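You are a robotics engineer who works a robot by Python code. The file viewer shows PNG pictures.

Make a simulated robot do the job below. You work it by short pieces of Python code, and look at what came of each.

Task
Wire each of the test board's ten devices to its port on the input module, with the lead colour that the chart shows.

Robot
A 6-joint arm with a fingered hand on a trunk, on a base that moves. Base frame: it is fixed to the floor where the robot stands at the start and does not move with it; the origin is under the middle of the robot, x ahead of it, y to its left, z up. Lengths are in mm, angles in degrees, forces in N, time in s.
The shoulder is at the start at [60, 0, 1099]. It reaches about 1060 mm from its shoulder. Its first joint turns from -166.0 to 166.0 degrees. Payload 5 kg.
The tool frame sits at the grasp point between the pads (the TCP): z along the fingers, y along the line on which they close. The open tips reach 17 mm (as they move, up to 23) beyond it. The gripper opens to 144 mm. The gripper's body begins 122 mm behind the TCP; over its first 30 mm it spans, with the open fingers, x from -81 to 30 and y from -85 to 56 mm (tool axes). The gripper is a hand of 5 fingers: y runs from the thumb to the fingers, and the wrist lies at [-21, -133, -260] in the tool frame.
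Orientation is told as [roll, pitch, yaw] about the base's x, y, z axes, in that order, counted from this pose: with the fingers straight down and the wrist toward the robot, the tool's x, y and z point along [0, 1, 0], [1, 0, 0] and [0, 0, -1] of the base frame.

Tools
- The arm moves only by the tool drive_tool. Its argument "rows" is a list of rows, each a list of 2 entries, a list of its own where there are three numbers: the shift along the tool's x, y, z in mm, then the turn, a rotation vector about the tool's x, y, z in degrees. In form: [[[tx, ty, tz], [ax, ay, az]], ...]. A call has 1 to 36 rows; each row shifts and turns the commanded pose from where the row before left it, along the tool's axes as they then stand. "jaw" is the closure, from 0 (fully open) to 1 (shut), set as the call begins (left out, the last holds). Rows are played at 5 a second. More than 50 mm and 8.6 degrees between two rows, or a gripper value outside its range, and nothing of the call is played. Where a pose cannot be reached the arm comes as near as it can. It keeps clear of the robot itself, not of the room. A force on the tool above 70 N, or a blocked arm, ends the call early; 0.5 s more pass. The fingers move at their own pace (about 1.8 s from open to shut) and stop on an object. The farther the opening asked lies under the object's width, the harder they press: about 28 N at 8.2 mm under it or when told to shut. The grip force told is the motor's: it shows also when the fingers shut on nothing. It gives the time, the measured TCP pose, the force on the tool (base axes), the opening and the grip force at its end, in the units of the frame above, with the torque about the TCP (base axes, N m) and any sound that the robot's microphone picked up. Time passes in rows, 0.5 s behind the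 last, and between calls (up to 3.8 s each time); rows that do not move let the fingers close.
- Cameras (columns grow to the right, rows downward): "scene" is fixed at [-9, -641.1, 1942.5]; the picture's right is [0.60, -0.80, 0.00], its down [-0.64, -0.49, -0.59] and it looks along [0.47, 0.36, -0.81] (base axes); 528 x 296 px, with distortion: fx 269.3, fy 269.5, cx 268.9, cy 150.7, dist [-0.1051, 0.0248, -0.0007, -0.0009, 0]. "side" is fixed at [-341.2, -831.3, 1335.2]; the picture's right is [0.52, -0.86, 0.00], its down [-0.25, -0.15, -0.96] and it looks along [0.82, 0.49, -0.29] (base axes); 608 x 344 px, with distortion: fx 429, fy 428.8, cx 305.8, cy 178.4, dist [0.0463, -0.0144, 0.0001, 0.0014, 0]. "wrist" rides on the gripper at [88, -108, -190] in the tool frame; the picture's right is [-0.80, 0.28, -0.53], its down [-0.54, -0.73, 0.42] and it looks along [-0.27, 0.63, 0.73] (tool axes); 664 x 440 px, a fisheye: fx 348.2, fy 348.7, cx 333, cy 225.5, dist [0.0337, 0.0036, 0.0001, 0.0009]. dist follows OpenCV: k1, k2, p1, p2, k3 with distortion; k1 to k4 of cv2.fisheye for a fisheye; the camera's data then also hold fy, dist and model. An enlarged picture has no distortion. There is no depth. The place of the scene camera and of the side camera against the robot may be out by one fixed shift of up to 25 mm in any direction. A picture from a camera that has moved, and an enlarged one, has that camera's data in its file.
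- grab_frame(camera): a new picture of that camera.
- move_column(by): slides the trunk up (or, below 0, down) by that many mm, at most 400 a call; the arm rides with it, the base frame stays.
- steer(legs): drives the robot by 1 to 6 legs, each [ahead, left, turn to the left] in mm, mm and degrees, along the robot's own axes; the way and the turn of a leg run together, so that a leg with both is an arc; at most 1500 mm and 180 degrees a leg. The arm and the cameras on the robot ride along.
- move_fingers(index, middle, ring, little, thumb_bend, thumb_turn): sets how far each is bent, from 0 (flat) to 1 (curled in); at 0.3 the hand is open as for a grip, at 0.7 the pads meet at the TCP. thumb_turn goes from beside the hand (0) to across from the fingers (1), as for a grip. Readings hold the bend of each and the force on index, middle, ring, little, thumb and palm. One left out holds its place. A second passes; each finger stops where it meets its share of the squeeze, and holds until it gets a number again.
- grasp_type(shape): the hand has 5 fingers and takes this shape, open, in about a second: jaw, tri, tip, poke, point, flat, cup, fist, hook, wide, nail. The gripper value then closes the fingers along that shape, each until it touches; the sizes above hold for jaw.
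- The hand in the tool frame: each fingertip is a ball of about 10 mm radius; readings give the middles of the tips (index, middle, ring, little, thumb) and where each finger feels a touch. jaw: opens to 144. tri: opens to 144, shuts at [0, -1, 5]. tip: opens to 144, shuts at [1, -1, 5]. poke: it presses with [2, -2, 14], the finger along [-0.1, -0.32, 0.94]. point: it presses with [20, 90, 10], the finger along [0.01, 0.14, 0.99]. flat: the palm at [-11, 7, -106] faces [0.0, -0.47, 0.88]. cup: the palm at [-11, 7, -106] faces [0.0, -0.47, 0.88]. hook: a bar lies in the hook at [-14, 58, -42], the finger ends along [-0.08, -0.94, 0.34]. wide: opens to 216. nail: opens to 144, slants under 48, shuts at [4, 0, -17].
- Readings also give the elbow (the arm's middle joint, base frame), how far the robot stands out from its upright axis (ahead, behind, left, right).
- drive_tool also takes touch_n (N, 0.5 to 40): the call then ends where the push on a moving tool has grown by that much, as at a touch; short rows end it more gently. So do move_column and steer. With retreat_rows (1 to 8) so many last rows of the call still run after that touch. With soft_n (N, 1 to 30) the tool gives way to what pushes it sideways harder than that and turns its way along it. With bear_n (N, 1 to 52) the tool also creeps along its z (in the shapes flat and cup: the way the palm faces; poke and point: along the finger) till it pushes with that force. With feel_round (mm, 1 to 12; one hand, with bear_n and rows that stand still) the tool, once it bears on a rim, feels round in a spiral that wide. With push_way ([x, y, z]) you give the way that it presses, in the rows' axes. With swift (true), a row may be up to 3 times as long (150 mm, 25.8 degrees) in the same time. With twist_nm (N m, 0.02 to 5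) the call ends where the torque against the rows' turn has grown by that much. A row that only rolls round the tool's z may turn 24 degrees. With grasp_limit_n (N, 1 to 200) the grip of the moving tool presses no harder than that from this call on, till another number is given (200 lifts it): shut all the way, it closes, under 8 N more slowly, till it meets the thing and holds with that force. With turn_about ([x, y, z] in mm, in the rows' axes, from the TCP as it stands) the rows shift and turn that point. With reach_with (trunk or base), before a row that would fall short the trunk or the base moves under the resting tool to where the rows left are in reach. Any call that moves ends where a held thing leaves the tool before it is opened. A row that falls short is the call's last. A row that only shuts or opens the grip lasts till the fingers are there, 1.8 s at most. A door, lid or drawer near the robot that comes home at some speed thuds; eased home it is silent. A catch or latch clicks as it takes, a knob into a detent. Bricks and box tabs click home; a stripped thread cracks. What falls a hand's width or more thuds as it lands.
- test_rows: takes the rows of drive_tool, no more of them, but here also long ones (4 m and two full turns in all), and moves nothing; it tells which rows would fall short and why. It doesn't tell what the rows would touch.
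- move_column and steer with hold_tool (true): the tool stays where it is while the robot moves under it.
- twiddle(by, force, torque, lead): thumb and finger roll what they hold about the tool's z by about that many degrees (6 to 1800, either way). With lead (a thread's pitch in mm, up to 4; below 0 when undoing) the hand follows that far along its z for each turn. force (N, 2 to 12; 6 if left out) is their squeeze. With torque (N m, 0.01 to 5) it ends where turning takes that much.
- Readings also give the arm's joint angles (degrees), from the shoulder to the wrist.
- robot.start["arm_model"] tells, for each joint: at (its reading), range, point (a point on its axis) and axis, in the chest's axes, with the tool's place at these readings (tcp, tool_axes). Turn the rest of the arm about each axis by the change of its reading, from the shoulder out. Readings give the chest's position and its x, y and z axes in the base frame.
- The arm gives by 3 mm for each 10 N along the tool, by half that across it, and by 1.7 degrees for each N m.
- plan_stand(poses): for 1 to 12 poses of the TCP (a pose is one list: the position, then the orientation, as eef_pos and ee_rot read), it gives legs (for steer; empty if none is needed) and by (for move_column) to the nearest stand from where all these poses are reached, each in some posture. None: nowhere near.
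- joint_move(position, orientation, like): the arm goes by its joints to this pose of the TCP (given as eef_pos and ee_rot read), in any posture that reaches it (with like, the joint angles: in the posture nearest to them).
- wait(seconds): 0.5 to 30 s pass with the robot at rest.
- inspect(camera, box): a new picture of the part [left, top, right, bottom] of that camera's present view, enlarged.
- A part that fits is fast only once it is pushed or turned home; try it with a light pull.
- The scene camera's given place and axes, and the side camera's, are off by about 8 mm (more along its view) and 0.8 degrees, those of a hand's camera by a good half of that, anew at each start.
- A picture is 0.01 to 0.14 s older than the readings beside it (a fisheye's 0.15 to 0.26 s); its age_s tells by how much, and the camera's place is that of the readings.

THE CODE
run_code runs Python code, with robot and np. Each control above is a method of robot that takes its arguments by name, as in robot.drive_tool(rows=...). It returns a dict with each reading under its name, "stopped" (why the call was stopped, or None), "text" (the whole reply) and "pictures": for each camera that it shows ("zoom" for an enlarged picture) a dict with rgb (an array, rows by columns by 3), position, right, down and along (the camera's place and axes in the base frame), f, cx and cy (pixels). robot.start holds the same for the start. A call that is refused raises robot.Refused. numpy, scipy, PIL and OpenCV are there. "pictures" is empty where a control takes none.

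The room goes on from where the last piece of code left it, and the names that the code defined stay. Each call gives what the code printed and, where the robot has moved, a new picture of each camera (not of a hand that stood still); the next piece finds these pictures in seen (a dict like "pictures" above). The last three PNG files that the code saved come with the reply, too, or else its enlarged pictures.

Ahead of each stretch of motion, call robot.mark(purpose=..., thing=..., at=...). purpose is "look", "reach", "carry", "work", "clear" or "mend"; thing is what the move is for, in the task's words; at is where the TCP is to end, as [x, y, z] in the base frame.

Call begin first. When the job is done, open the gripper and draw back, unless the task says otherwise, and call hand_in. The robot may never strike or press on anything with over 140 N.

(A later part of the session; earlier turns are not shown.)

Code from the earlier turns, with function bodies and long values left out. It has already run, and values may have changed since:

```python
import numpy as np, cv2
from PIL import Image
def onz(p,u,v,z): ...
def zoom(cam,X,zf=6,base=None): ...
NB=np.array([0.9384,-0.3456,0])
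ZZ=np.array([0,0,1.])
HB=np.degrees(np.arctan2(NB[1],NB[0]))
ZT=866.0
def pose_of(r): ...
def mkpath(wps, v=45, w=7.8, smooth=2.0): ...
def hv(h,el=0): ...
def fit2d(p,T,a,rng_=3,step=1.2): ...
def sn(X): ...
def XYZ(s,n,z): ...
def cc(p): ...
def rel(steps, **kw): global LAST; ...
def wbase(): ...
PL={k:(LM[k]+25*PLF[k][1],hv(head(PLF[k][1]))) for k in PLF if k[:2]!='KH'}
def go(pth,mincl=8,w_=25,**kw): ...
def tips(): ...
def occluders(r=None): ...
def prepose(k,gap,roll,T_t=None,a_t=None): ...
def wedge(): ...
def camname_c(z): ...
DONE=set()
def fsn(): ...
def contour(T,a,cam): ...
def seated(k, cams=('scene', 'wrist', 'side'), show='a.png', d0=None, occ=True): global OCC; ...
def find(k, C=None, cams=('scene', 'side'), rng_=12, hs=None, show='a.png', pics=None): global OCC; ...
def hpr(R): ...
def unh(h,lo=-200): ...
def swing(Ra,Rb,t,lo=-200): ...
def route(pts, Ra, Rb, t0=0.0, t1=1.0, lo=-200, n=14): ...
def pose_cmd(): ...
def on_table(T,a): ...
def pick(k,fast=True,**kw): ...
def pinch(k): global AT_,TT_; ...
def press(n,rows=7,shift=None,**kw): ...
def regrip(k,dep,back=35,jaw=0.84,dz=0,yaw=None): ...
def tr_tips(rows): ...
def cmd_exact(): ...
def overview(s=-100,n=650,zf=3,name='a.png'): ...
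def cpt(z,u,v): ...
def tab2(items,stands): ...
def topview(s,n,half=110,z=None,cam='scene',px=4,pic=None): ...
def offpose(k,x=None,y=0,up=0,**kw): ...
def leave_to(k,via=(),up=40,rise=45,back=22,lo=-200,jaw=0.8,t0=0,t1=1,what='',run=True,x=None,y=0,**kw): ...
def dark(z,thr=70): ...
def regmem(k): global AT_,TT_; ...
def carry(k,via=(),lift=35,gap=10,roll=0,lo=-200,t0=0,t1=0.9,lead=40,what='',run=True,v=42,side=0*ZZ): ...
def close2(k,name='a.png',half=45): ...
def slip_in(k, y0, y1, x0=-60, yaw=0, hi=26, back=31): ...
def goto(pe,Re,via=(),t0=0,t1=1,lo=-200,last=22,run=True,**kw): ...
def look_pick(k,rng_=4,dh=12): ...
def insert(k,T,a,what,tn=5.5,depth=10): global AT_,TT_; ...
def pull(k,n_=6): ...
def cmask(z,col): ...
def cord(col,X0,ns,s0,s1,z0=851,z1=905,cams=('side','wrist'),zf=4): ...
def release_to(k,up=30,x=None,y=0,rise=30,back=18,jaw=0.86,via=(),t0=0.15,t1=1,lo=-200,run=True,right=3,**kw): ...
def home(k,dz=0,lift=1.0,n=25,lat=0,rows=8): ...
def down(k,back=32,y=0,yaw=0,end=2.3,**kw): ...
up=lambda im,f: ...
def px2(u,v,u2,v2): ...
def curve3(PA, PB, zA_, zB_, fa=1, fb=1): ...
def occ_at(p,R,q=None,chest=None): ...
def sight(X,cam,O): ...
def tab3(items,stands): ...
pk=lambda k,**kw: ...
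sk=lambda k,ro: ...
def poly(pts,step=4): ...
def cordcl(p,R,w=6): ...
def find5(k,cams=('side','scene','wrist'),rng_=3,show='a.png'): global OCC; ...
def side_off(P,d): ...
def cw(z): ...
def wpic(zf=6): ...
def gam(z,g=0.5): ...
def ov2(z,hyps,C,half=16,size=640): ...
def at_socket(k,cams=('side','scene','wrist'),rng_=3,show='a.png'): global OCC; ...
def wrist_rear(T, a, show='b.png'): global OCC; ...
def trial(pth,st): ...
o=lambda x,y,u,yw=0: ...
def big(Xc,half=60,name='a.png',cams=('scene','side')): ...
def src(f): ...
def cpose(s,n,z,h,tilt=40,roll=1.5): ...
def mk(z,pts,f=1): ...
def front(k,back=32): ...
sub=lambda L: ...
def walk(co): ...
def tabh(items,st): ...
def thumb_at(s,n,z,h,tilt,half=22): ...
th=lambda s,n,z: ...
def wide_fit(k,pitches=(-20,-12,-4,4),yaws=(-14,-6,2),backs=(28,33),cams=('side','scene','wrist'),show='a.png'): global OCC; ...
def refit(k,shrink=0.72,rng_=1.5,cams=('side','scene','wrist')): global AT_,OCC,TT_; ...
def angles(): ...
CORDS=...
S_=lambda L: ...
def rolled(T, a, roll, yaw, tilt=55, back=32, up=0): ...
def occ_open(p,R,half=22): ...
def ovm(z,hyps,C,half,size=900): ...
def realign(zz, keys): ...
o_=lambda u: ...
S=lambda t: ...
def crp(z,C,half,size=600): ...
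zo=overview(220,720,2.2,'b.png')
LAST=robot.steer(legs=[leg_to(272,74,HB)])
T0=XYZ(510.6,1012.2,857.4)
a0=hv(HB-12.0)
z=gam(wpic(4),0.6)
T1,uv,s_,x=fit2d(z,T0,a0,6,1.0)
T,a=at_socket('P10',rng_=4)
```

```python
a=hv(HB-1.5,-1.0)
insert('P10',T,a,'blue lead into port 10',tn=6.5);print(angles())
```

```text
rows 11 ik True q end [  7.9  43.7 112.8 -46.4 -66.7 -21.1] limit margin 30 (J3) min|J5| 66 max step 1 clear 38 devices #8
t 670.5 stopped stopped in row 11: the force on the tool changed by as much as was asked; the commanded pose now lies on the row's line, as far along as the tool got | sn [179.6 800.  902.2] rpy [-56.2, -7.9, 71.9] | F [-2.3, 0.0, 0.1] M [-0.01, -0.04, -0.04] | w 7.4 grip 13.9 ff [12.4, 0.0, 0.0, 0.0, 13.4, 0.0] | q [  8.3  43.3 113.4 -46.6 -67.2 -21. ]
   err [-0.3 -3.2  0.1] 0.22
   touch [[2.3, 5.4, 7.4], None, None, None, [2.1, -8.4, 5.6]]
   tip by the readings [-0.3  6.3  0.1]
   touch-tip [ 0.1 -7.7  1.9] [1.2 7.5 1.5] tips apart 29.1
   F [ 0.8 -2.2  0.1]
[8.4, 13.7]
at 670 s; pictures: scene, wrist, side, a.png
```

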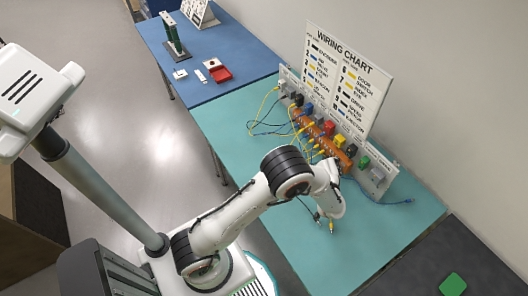

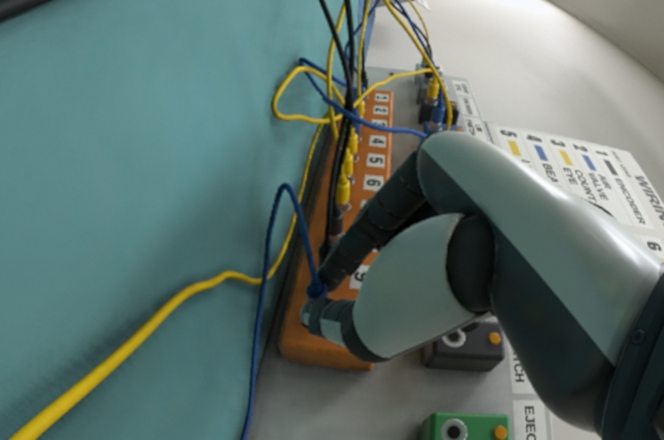

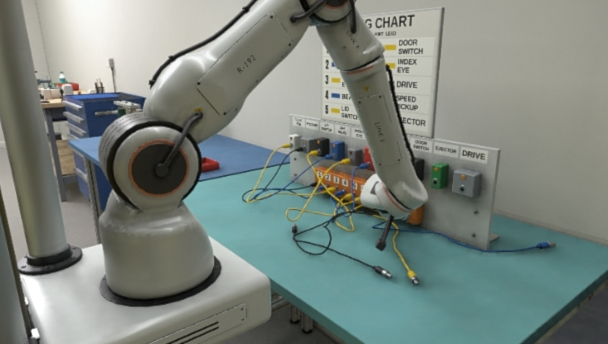

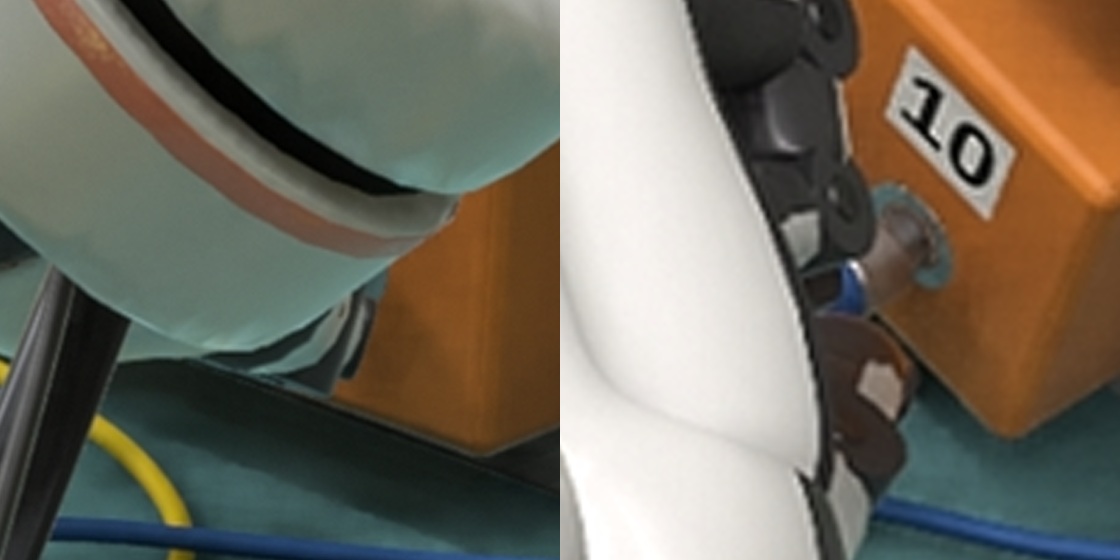

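```python
ok=home('P10',lift=2.3,lat=1.2);print(ok,angles())
```

```text
t 671.2 stopped None | sn [179.7 800.  902.2] rpy [-56.2, -7.9, 71.9] | F [-0.4, 0.3, 0.7] M [0.02, 0.01, 0.0] | w 7.0 grip 27.7 ff [25.8, 0.0, 0.1, 0.0, 26.5, 0.0] | q [  8.3  43.3 113.4 -46.5 -67.3 -20.9]
   touch [[1.9, 6.2, 6.2], None, None, None, [1.9, -7.0, 4.8]]
   touch-tip [ 1.2 -6.5  0.1] [1.9 7.9 1. ] tips apart 27.7
   F [-0.1 -0.5  0.7]
t 673.0 stopped None | sn [180.4 806.8 902.6] rpy [-55.6, -7.9, 72.2] | F [-23.9, 6.3, 0.8] M [0.02, 0.14, 0.03] | w 7.6 grip 27.9 ff [29.0, 0.1, 0.0, 0.0, 32.7, 0.1] | q [  8.2  43.9 111.2 -48.6 -66.  -18.8]
    heard snap
   touch [[3.6, 5.1, 5.8], None, None, None, [2.8, -8.0, 5.3]]
   touch-tip [ 1.2 -6.8  0.2] [1.5 7.5 0.7] tips apart 27.4
   F [  2.2 -24.6   0.8] advance [0.7 6.7 0.4] heard snap
t 674.5 stopped None | sn [181.  806.5 905.5] rpy [-56.0, -8.2, 71.9] | F [2.1, 0.4, -2.9] M [0.0, 0.01, 0.01] | w 7.4 grip 27.7 ff [25.7, 0.0, 0.1, 0.0, 25.0, 0.0] | q [  8.3  43.5 112.4 -47.3 -66.9 -19.9]
   touch [[3.1, 6.0, 6.7], None, None, None, [2.0, -8.1, 4.7]]
   pull [-1.1  1.8 -2.9] moved [ 0.6 -0.2  2.9] CHECK
True [20.9, 12.9]
at 675 s; pictures: scene, wrist, side, a.png
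```

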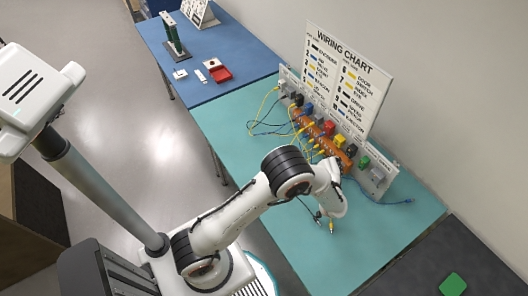

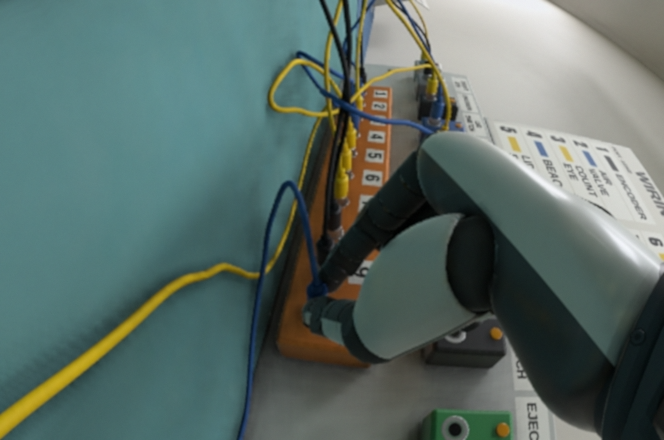

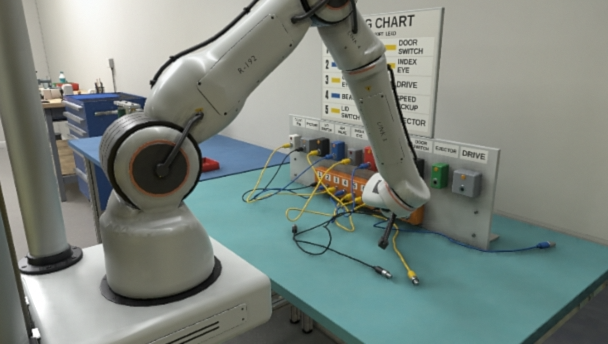

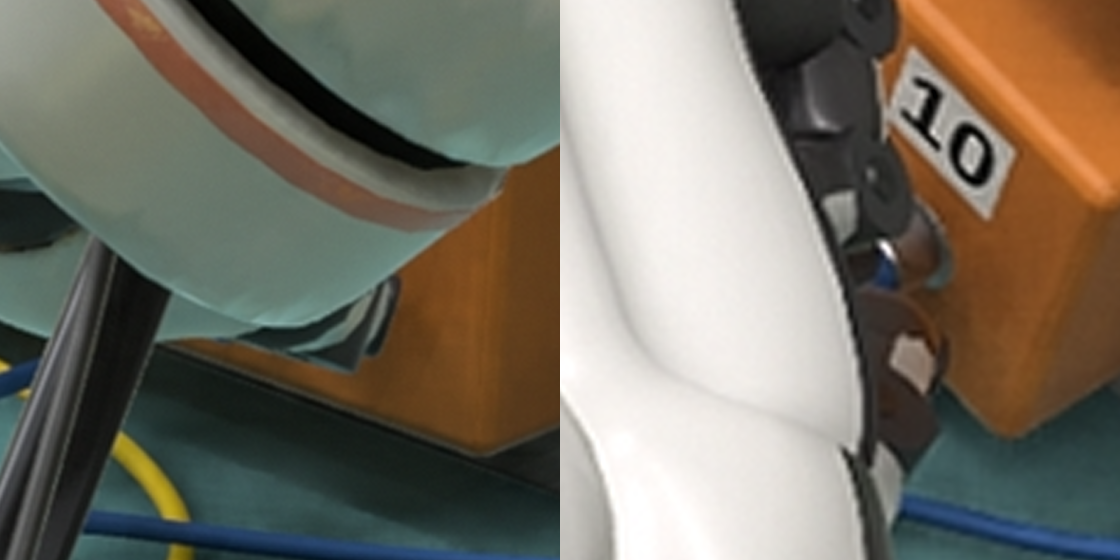

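```python
p0_,_=pose_of(LAST)
rel([-1.6*NB-0.7*ZZ]*2+[0*NB]*2);F=fsn();print(F,sn(pose_of(LAST)[0])-sn(p0_))
if F[1]>3: DONE.add('P10')
close2('P10');print(len(DONE))
```

```text
t 675.4 stopped None | sn [181.7 805.5 902.9] rpy [-56.3, -8.0, 72.0] | F [9.3, -1.8, -2.0] M [0.0, -0.02, 0.07] | w 6.7 grip 27.7 ff [24.5, 0.0, 0.0, 0.1, 23.4, 0.1] | q [  8.4  43.6 112.6 -46.9 -67.2 -20.4]
   touch [[2.4, 6.0, 6.1], None, None, None, [2.0, -7.2, 4.7]]
[-1.5  9.4 -2. ] [ 0.7 -1.  -2.6]
16
at 675 s; pictures: scene, wrist, side, a.png
```

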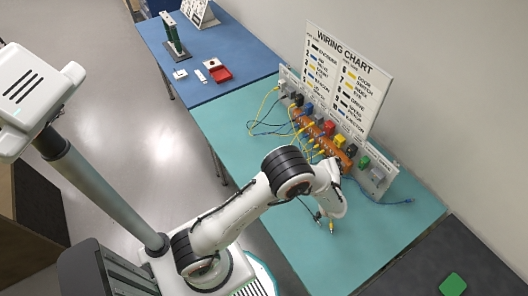

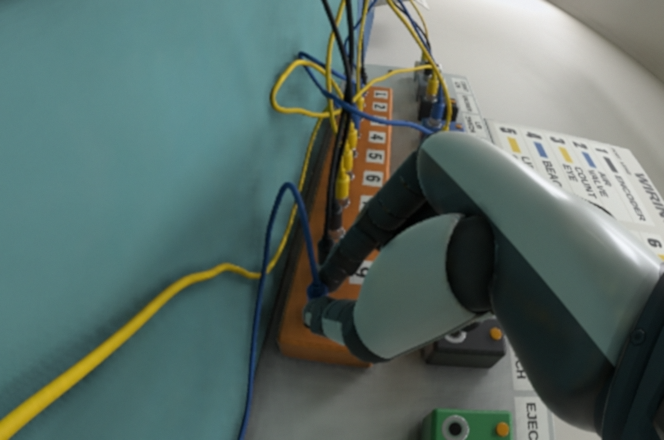

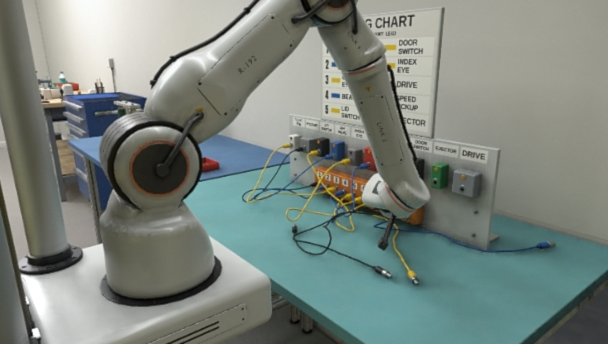

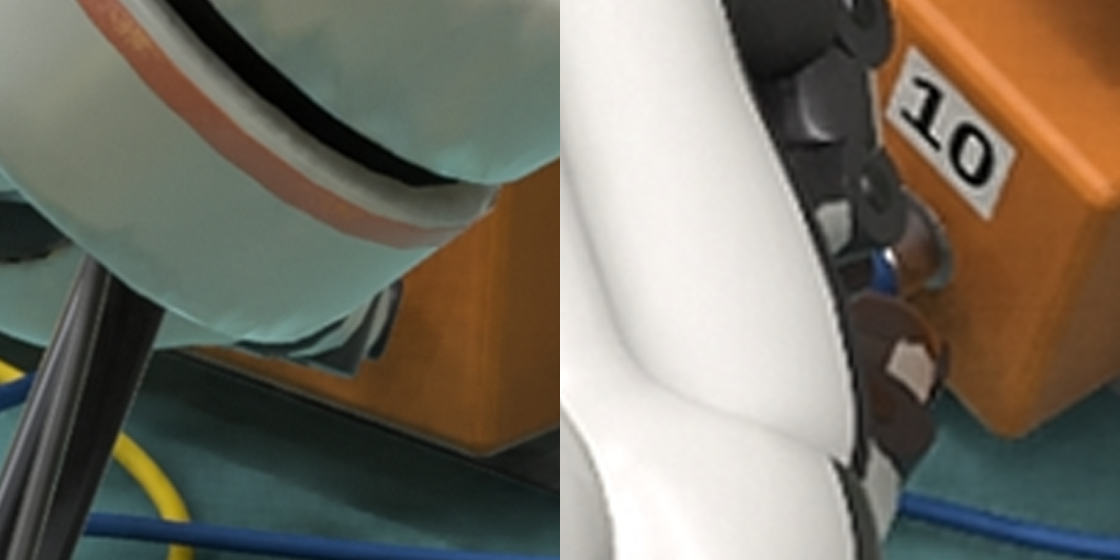

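```python
zb=big(XYZ(20,600,870),75,'b.png')
ims=find('KAb',rng_=5,hs=np.arange(40,70,4),show='a.png')
```

```text
KAb tip [-21.9 603.3 857.4] heading 51.7 score 0.23
at 676 s; pictures: b.png, a.png
```

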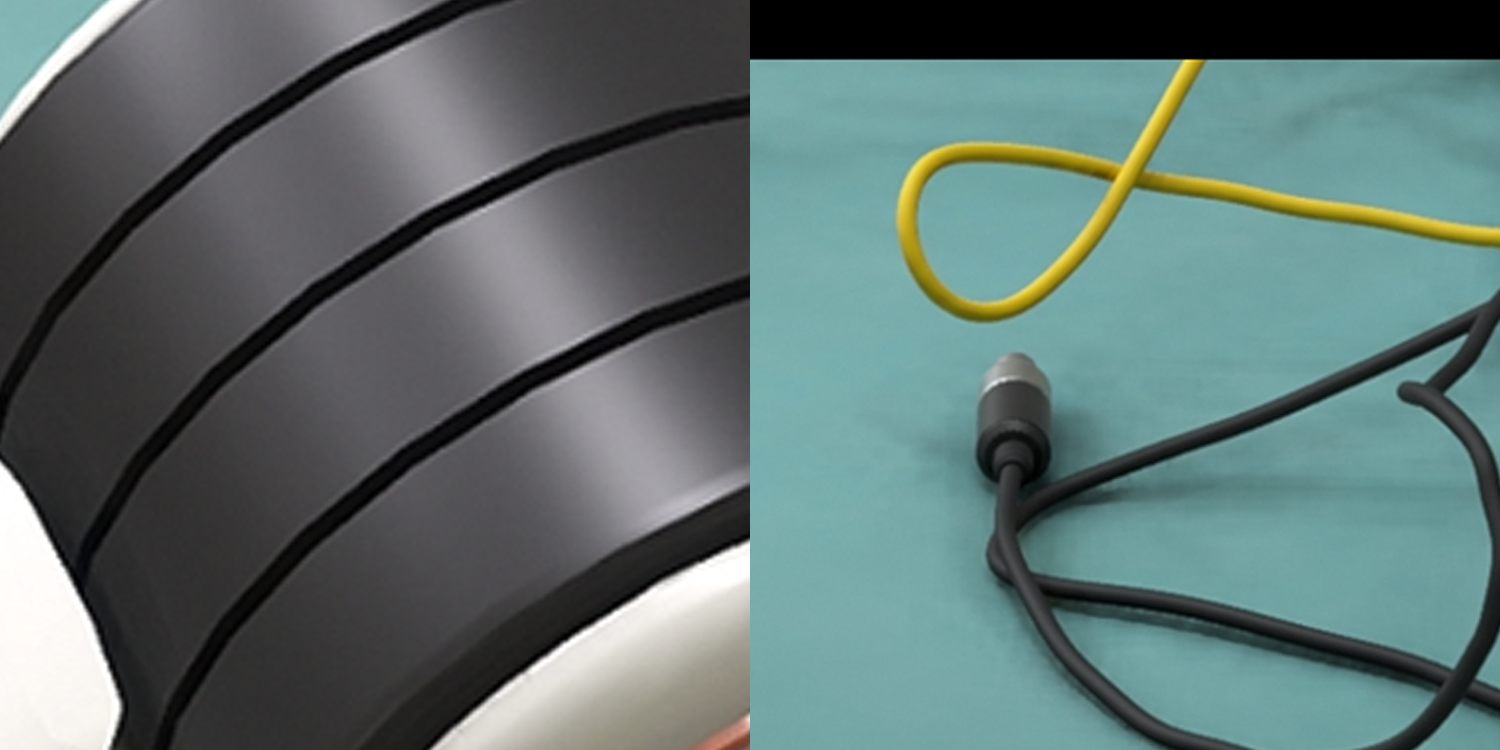

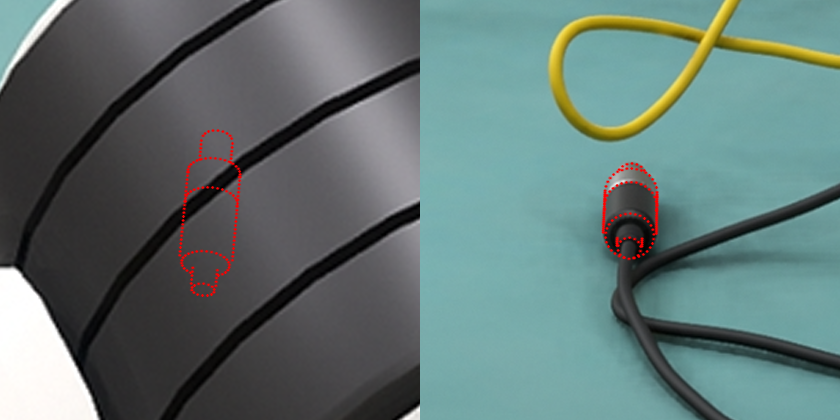

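```python
C=XYZ(20,600,870);cA=crp(zo[0],C,75,750);cB=zb[1]
Image.fromarray(np.hstack([np.ascontiguousarray(cA['rgb'])[:750,:750],np.ascontiguousarray(cB['rgb'])[:750,:750]])).save('a.png')
```

```text
at 676 s; pictures: a.png
```

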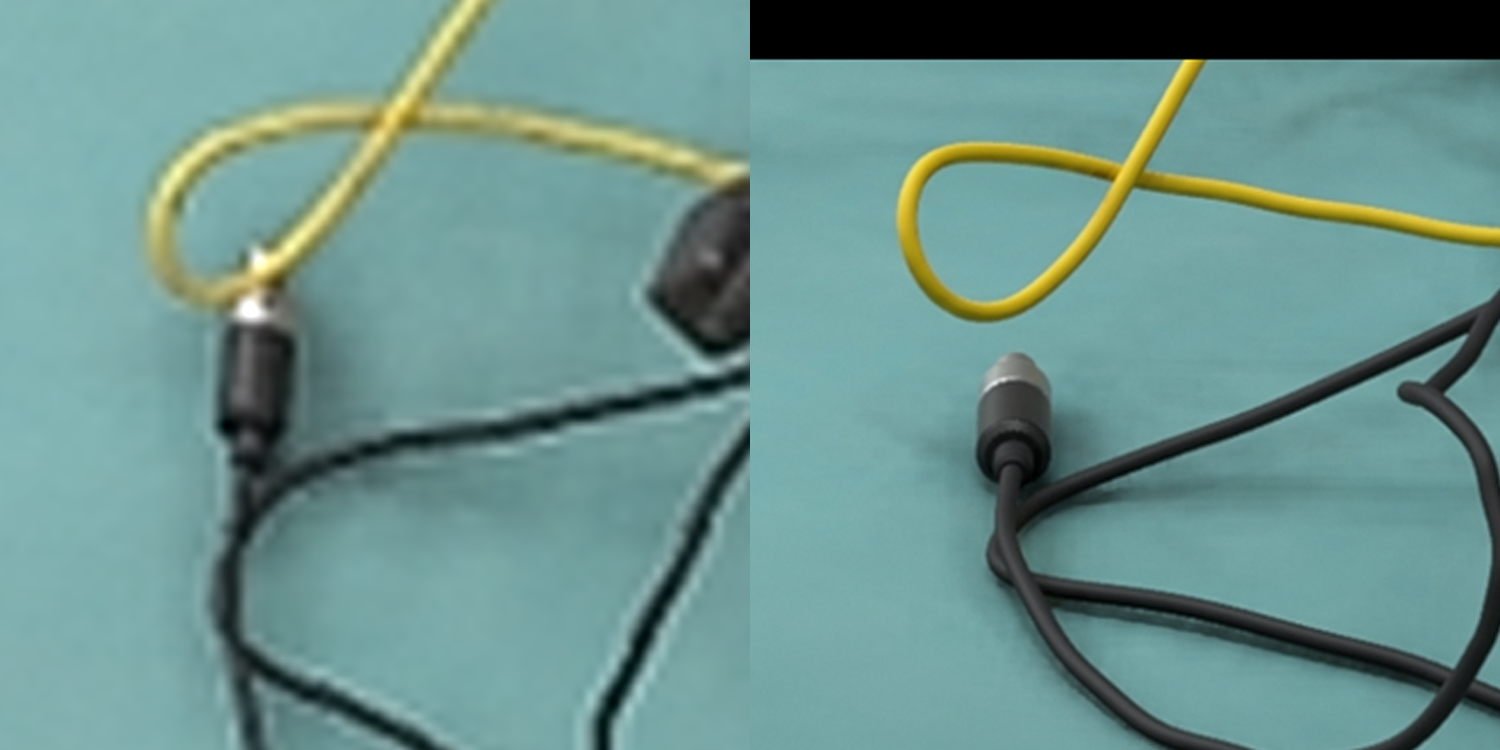

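```python
print('YR front');curve3([(480,5),(400,115),(340,200),(280,265),(215,295),(170,275)],S_([(1195,62),(1160,120),(1125,185),(1085,245),(1040,292),(990,312),(945,295),(915,255),(906,210)]),cA,cB)
print('YR back');curve3([(165,205),(205,155),(280,122),(380,115),(500,125),(620,148),(720,172)],S_([(906,215),(920,170),(970,151),(1050,160),(1130,178),(1230,193),(1310,210),(1400,220),(1495,237)]),cA,cB)
print('KB');curve3([(265,510),(310,470),(380,445),(470,430),(570,412),(670,392),(740,375)],S_([(1015,525),(1045,498),(1100,475),(1180,445),(1260,417),(1350,377),(1420,345),(1490,312)]),cA,cB)
print('KB flat',[sn(onz(cA,u,v,ZT+2.2)).round() for u,v in [(225,600),(245,530),(265,510),(310,470),(380,445)]])
```

```text
YR front
[-18. 649. 914.] 0.7 | [-14. 629. 897.] 0.0 | [-10. 612. 885.] 0.0 | [ -7. 595. 881.] 0.0 | [ -6. 579. 884.] 0.0 | [ -9. 570. 895.] 0.0 | 
YR back
[-20. 576. 900.] 0.0 | [-22. 587. 907.] 0.0 | [-22. 605. 904.] 0.0 | [-17. 626. 896.] 0.1 | [ -5. 647. 890.] 0.1 | [ 10. 666. 885.] 0.1 | [ 24. 681. 882.] 0.0 | 
KB
[ 25. 570. 852.] 0.0 | [ 23. 583. 853.] 0.0 | [ 27. 597. 856.] 0.0 | [ 37. 611. 862.] 0.1 | [ 49. 627. 870.] 0.0 | [ 60. 643. 879.] 0.0 | [ 66. 654. 884.] 0.5 | 
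KB flat [array([ 38., 552., 852.]), array([ 27., 564., 852.]), array([ 25., 570., 852.]), array([ 22., 583., 852.]), array([ 25., 598., 852.])]
at 676 s; pictures: none, as the robot has not moved
```

```python
CORDS['YR']=poly([(-37,789,1000),(-30,730,975),(-18,649,914),(-14,629,897),(-10,612,885),(-7,595,881),(-6,579,884),(-9,570,895),(-20,576,900),(-22,587,907),(-22,605,904),(-17,626,896),(-5,647,890),(10,666,885),(24,681,882),(58,750,887)])
CORDS['KB']=poly([(38,552,852),(27,564,852),(25,570,852),(23,583,853),(27,597,856),(37,611,862),(49,627,870),(60,643,879),(66,654,884),(80,715,905),(100,789,895)])
CORDS['BM']=poly([(37,789,1000),(45,765,990),(65,740,950),(90,720,910)])
PL['KAb']=(XYZ(-22.3,603.6,857.4),hv(HB+52))
kw=dict(up=24,x=-54,y=-1,jaw=0.865,via=[XYZ(165,700,950),XYZ(85,585,925)],t0=0.1,t1=0.9)
pth=release_to('KAb',run=False,**kw)
for P_,R_ in pth[2::2]:
    C,rr,Ct=occ_open(P_,R_,21)
    print(sn(P_).round(),{k:round(float((np.linalg.norm(C[:,None]-CORDS[k][None],axis=2)-rr[:,None]-2).min())) for k in ('YR','KB','BM')})
release_to('KAb',**kw);tips()
T0,a0=PL['KAb'];OCC=occluders()
z=gam(wpic(3.5),0.55);T1,uv,s_,x=fit2d(z,T0,a0,5,1.0);print(sn(T1)-sn(T0),s_)
Image.fromarray(ovm(z,[(T0,a0,(255,0,0)),(T1,a0,(0,255,0))],T0-40*a0+10*ZZ,50,900)).save('a.png')
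```

```text
rows 15 ik True q end [ -0.9  38.6 123.6 -80.3 -78.4 -24.4] limit margin 20 (J3) min|J5| 67 max step 7 clear 40 devices #8
[183. 799. 909.] {'YR': 80, 'KB': 40, 'BM': 48}
[184. 785. 927.] {'YR': 90, 'KB': 52, 'BM': 53}
[172. 730. 944.] {'YR': 97, 'KB': 62, 'BM': 51}
[144. 670. 943.] {'YR': 100, 'KB': 60, 'BM': 60}
[105. 614. 931.] {'YR': 89, 'KB': 57, 'BM': 86}
[ 55. 576. 912.] {'YR': 39, 'KB': 42, 'BM': 116}
[ 23. 567. 889.] {'YR': 14, 'KB': 21, 'BM': 127}
rows 15 ik True q end [ -0.9  38.6 123.6 -80.3 -78.4 -24.4] limit margin 20 (J3) min|J5| 67 max step 7 clear 40 devices #8
t 678.9 stopped None | sn [ 20.7 566.8 887.9] rpy [-54.7, -1.5, 121.9] | F [-0.4, 0.3, 0.3] M [0.02, 0.02, -0.01] | w 20.6 grip 0.0 ff [0.0, 0.0, 0.1, 0.0, 0.0, 0.1] | q [ -1.3  38.5 123.5 -80.  -77.9 -24.2]
   err [-2.   0.2  1.5] 0.44
   tips [ 1.5 20.3  6.5] [ -0.6 -20.7   4.1] height [33.6 35.6]
[-0.1  1.2  1.6] 0.30529510161909545
at 679 s; pictures: scene, wrist, side, a.png
```

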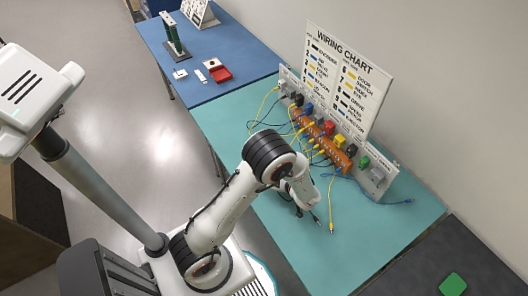

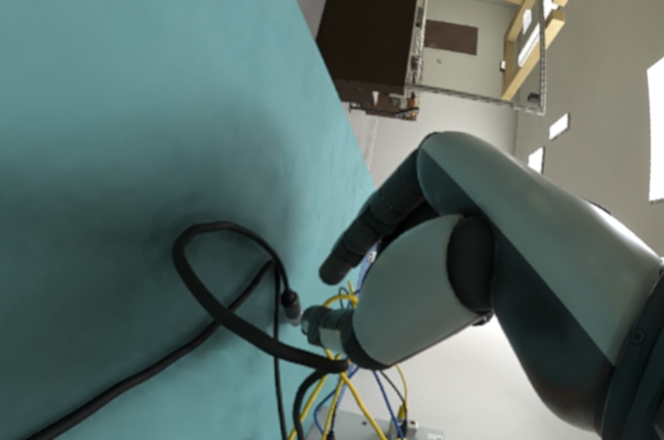

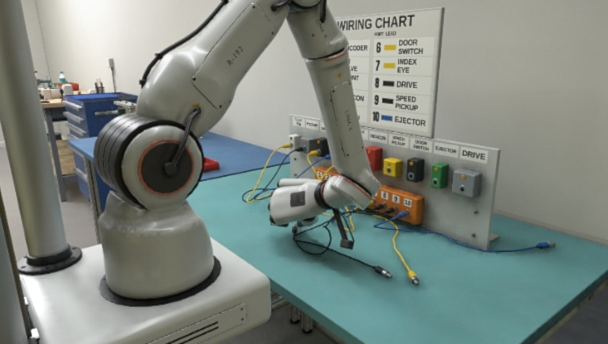

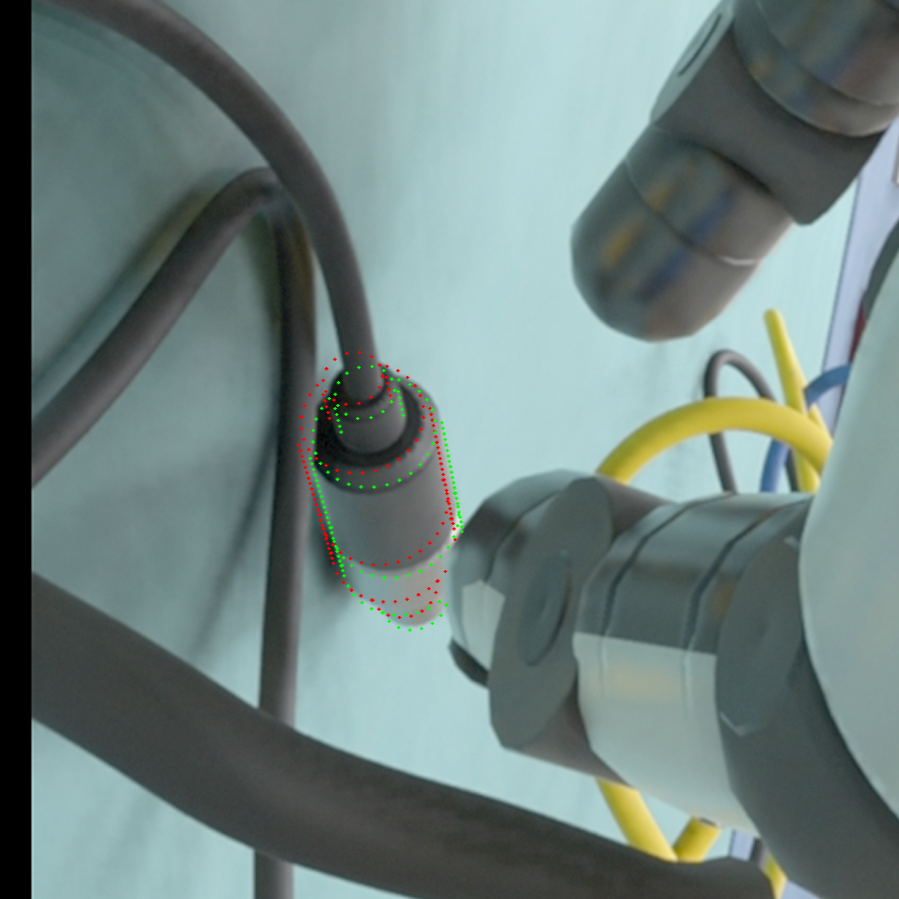

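```python
k='KAb';PL[k]=(T0+1.0*NB,a0)
p,R=pose_cmd();o_=lambda x,u:offpose(k,x,-0.8,u)
go(mkpath([(p,R),o_(-44,14)+(8,),o_(-35,6)+(6,),o_(-31,2.3)+(3,)],45,8,1),touch_n=5);tips()
print(pinch(k));print(angles())
Image.fromarray(gam(wpic(4),0.55)['rgb']).save('a.png')
```

```text
rows 7 ik True q end [ -3.4  43.2 119.2 -78.2 -77.4 -24.8] limit margin 24 (J3) min|J5| 77 max step 1 clear 27 table #25
t 681.0 stopped None | sn [  5.6 582.6 864.4] rpy [-55.2, -1.5, 122.4] | F [-0.4, 0.3, 2.9] M [-0.04, -0.06, -0.03] | w 19.1 grip 0.1 ff [0.2, 0.1, 0.0, 0.0, 2.9, 0.1] | q [ -3.1  43.5 119.1 -78.4 -77.7 -25.1]
   err [ 0.9  0.7 -0.3] 0.26
   touch [None, None, None, None, [3.1, -24.3, 18.0]]
   tips [ 1.5 20.3  6.5] [ -0.6 -20.7   4.1] height [10.1 12.1]
t 683.0 stopped None | sn [  5.3 582.2 864.9] rpy [-55.3, -1.6, 122.6] | F [-0.8, 2.3, 8.7] M [0.2, 0.0, 0.05] | w 4.4 grip 4.8 ff [13.8, 0.1, 0.0, 0.0, 7.0, 0.0] | q [ -3.   43.7 118.9 -78.3 -78.1 -25.1]
   touch [[2.9, 12.8, 13.1], None, None, None, [1.2, -6.3, 6.2]]
   tips [ 0.5 15.3  6.5] [ -1.4 -15.2   3.7] height [11.4 13.7]
   touch-tip [ 2.4 -2.5  6.6] [2.6 8.9 2.5] tips apart 30.7
True
[66.4, 21.8]
at 683 s; pictures: scene, wrist, side, a.png
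```

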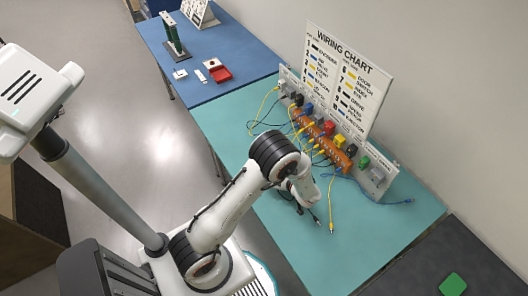

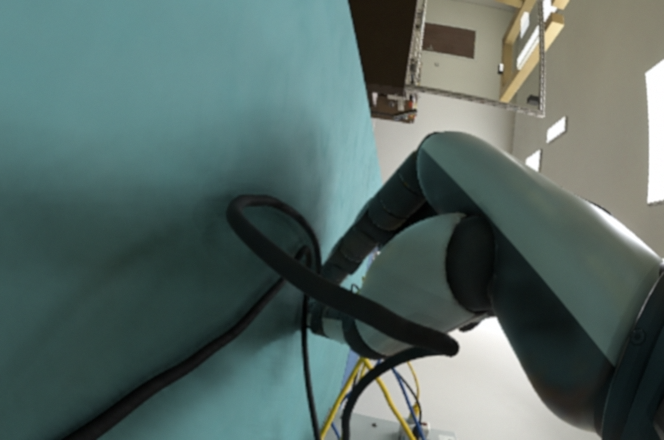

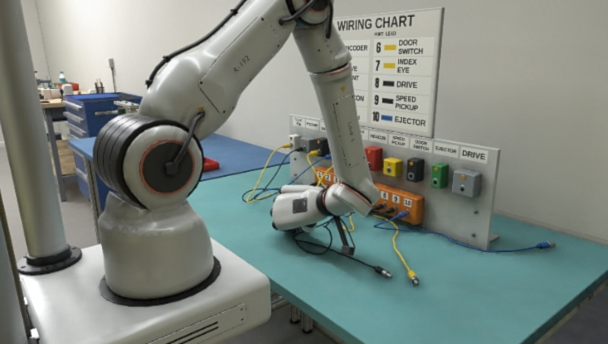

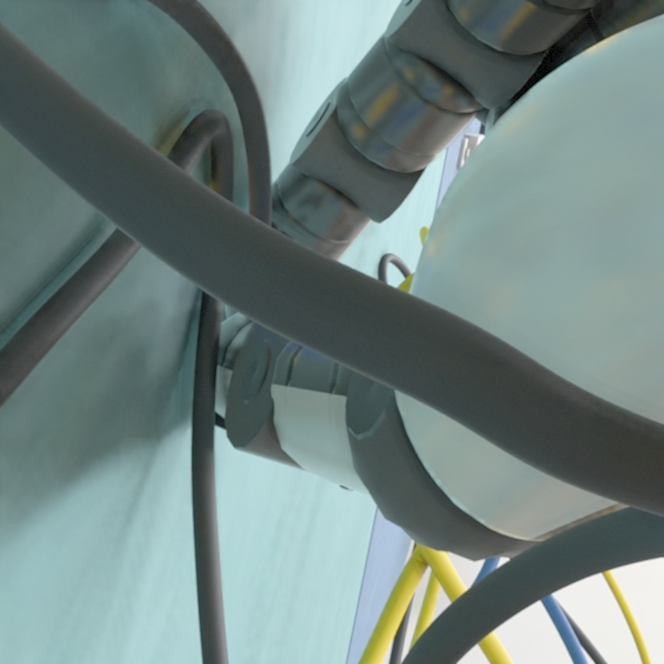

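```python
T_,a_=PL[k];PL[k]=(T_+1.0*ZZ,a_);regmem(k)
p,R=pose_cmd();pe,Re=prepose('D7',10,4)
p1=p+38*ZZ-36*a_
wps=[(p,R),(p+8*ZZ-2*a_,R,7),(p+16*ZZ-22*a_,R,14),(p1,R,20)]+route([p1,XYZ(75,600,965),XYZ(108,690,1000),pe-38*NB+[0,0,5]],R,Re,0.05,0.9)[1:]+[(pe,Re,18)]
pth=mkpath(wps,42,8,2)
robot.mark(purpose='carry',thing='black lead of port 9, plug for SPEED PICKUP',at=prepose('D7',-12,4)[0].round().tolist())
go(pth,w_=12,grasp_limit_n=14);wedge();print(angles())
T,a=at_socket('D7',rng_=4)
```

```text
in hand [-14.9  -1.1  32.9] [-0.6 -0.   0.8]
rows 16 ik True q end [ -2.1  25.4 120.4 -48.3 -51.1 -17.8] limit margin 13 (J3) min|J5| 51 max step 7 clear 22 table #25
t 686.7 stopped None | sn [ 109.4  784.8 1006.2] rpy [-55.1, -3.7, 70.3] | F [0.3, 0.4, -0.3] M [-0.02, -0.02, -0.03] | w 1.6 grip 6.2 ff [8.9, 0.1, 0.0, 0.0, 9.4, 0.0] | q [ -2.4  25.  120.7 -48.2 -50.4 -17.9]
   err [-1.2 -1.3 -0.3] 0.47
   touch [[1.4, 6.5, 8.1], None, None, None, [1.1, -7.0, 5.8]]
   touch-tip [ 0.1 -7.4  0.7] [1.6 8.9 0.3] tips apart 29.9
[3.7, 9.5]
   sockets side [('D7', [0.1, -0.0], 0.94), ('D8', [-0.0, 0.0], 0.51)]
   sockets scene [('D7', [1.3, 3.6], 0.62), ('D8', [-0.1, 0.6], 0.49), ('D9', [-0.0, 0.5], 0.73)]
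   in hand: tip [-13.4   0.5  31.3] tilt 55.6 yaw 1.6 pinch 28.3 behind tip, axis off pinch [2.2 0.7 1.5] [0.33, 0.72, 0.29] [33, 37, 85]
   tip minus socket (s,n,z) [ -2.5 -13.5  -0.6] axis: right -1.7 up -0.4 deg
at 687 s; pictures: scene, wrist, side, a.png
```

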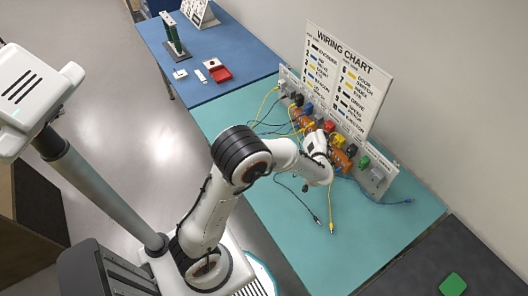

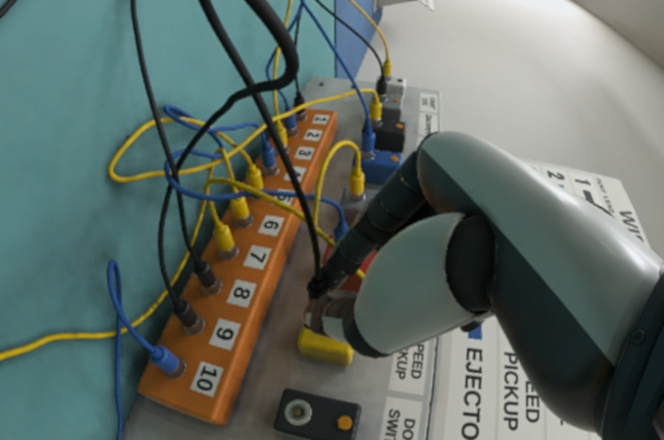

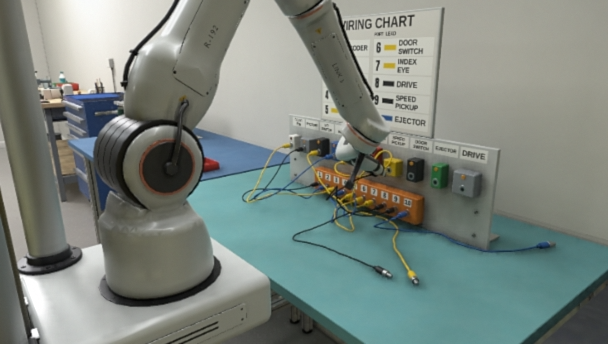

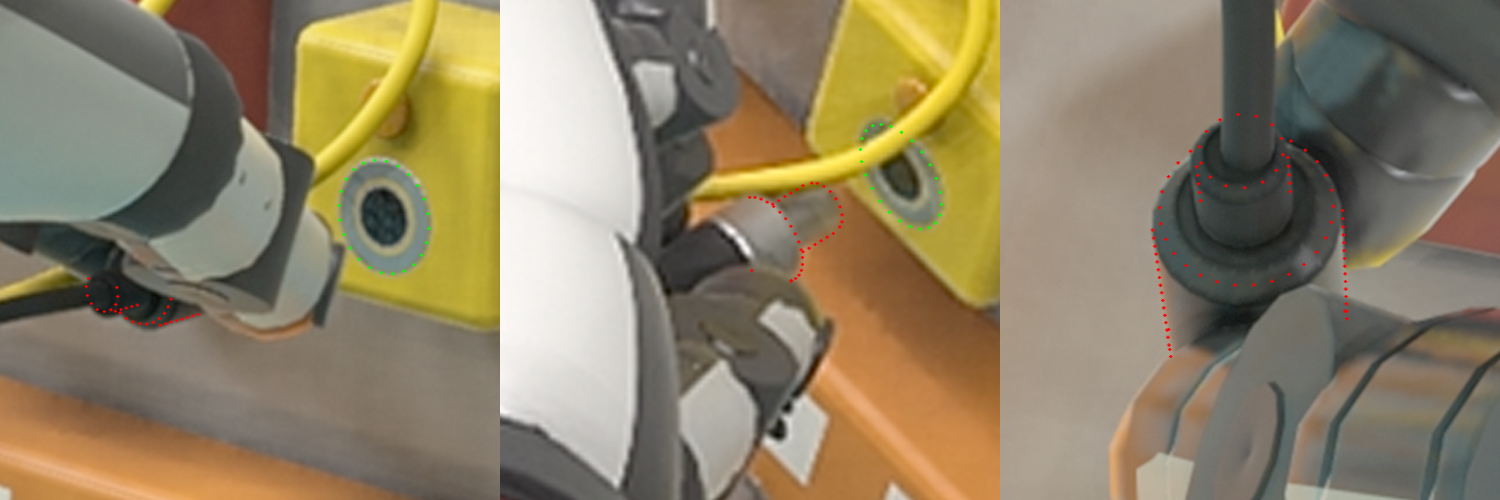

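```python
print(LAST['text'][:900])
zb=big(XYZ(90,780,1000),110,'a.png')
wb=wbase();zw=cc(zoom('wrist',XYZ(70,770,985),2.5,wb));Image.fromarray(gam(zw,0.6)['rgb']).resize((1100,1100)).save('b.png')
zo=overview(60,720,3,'c.png')
```

```text
time_s: 686.7
eef_pos: [686.7, -409.6, 1006.2]
ee_rot: [-55.1, -3.7, 70.3]
force: [0.3, 0.4, -0.3]
moment: [-0.02, -0.02, -0.03]
width: 1.6
grip_force: 6.2
shape: tip
bend: [0.66, 1.0, 1.0, 1.0, 0.69, 1.0]
finger forces: [8.9, 0.1, 0.0, 0.0, 9.4, 0.0]
fingertips: [[1.3, 13.9, 7.4], [-11.4, -3.5, -83.7], [-36.6, -6.6, -92.7], [-52.9, -7.3, -100.2], [-0.5, -15.9, 5.5]]
touch: [[1.4, 6.5, 8.1], -, -, -, [1.1, -7.0, 5.8]]
joint angles: [-2.4, 25.0, 0.0, 120.7, -48.2, -50.4, -17.9]
elbow: [195.5, -399.3, 1481.0]
joints allow a turn about the tool's z of: [240.0, -80.0]
trunk travel left (down, up): [-586.0, 4.0]
robot x, y, heading: [-39.9, -325.3, -19.5]
stands out: [734.0, 319.0, 319.0, 319.0]
chest position: [-35.9, -323.3, 1176.5]
chest axes: [[0.9412, -0.3378, -0.0011], [0.3378, 0.9412, -0.0007], [0.0012, 0.0003, 1.0]]
at 687 s; pictures: a.png, b.png, c.png
```

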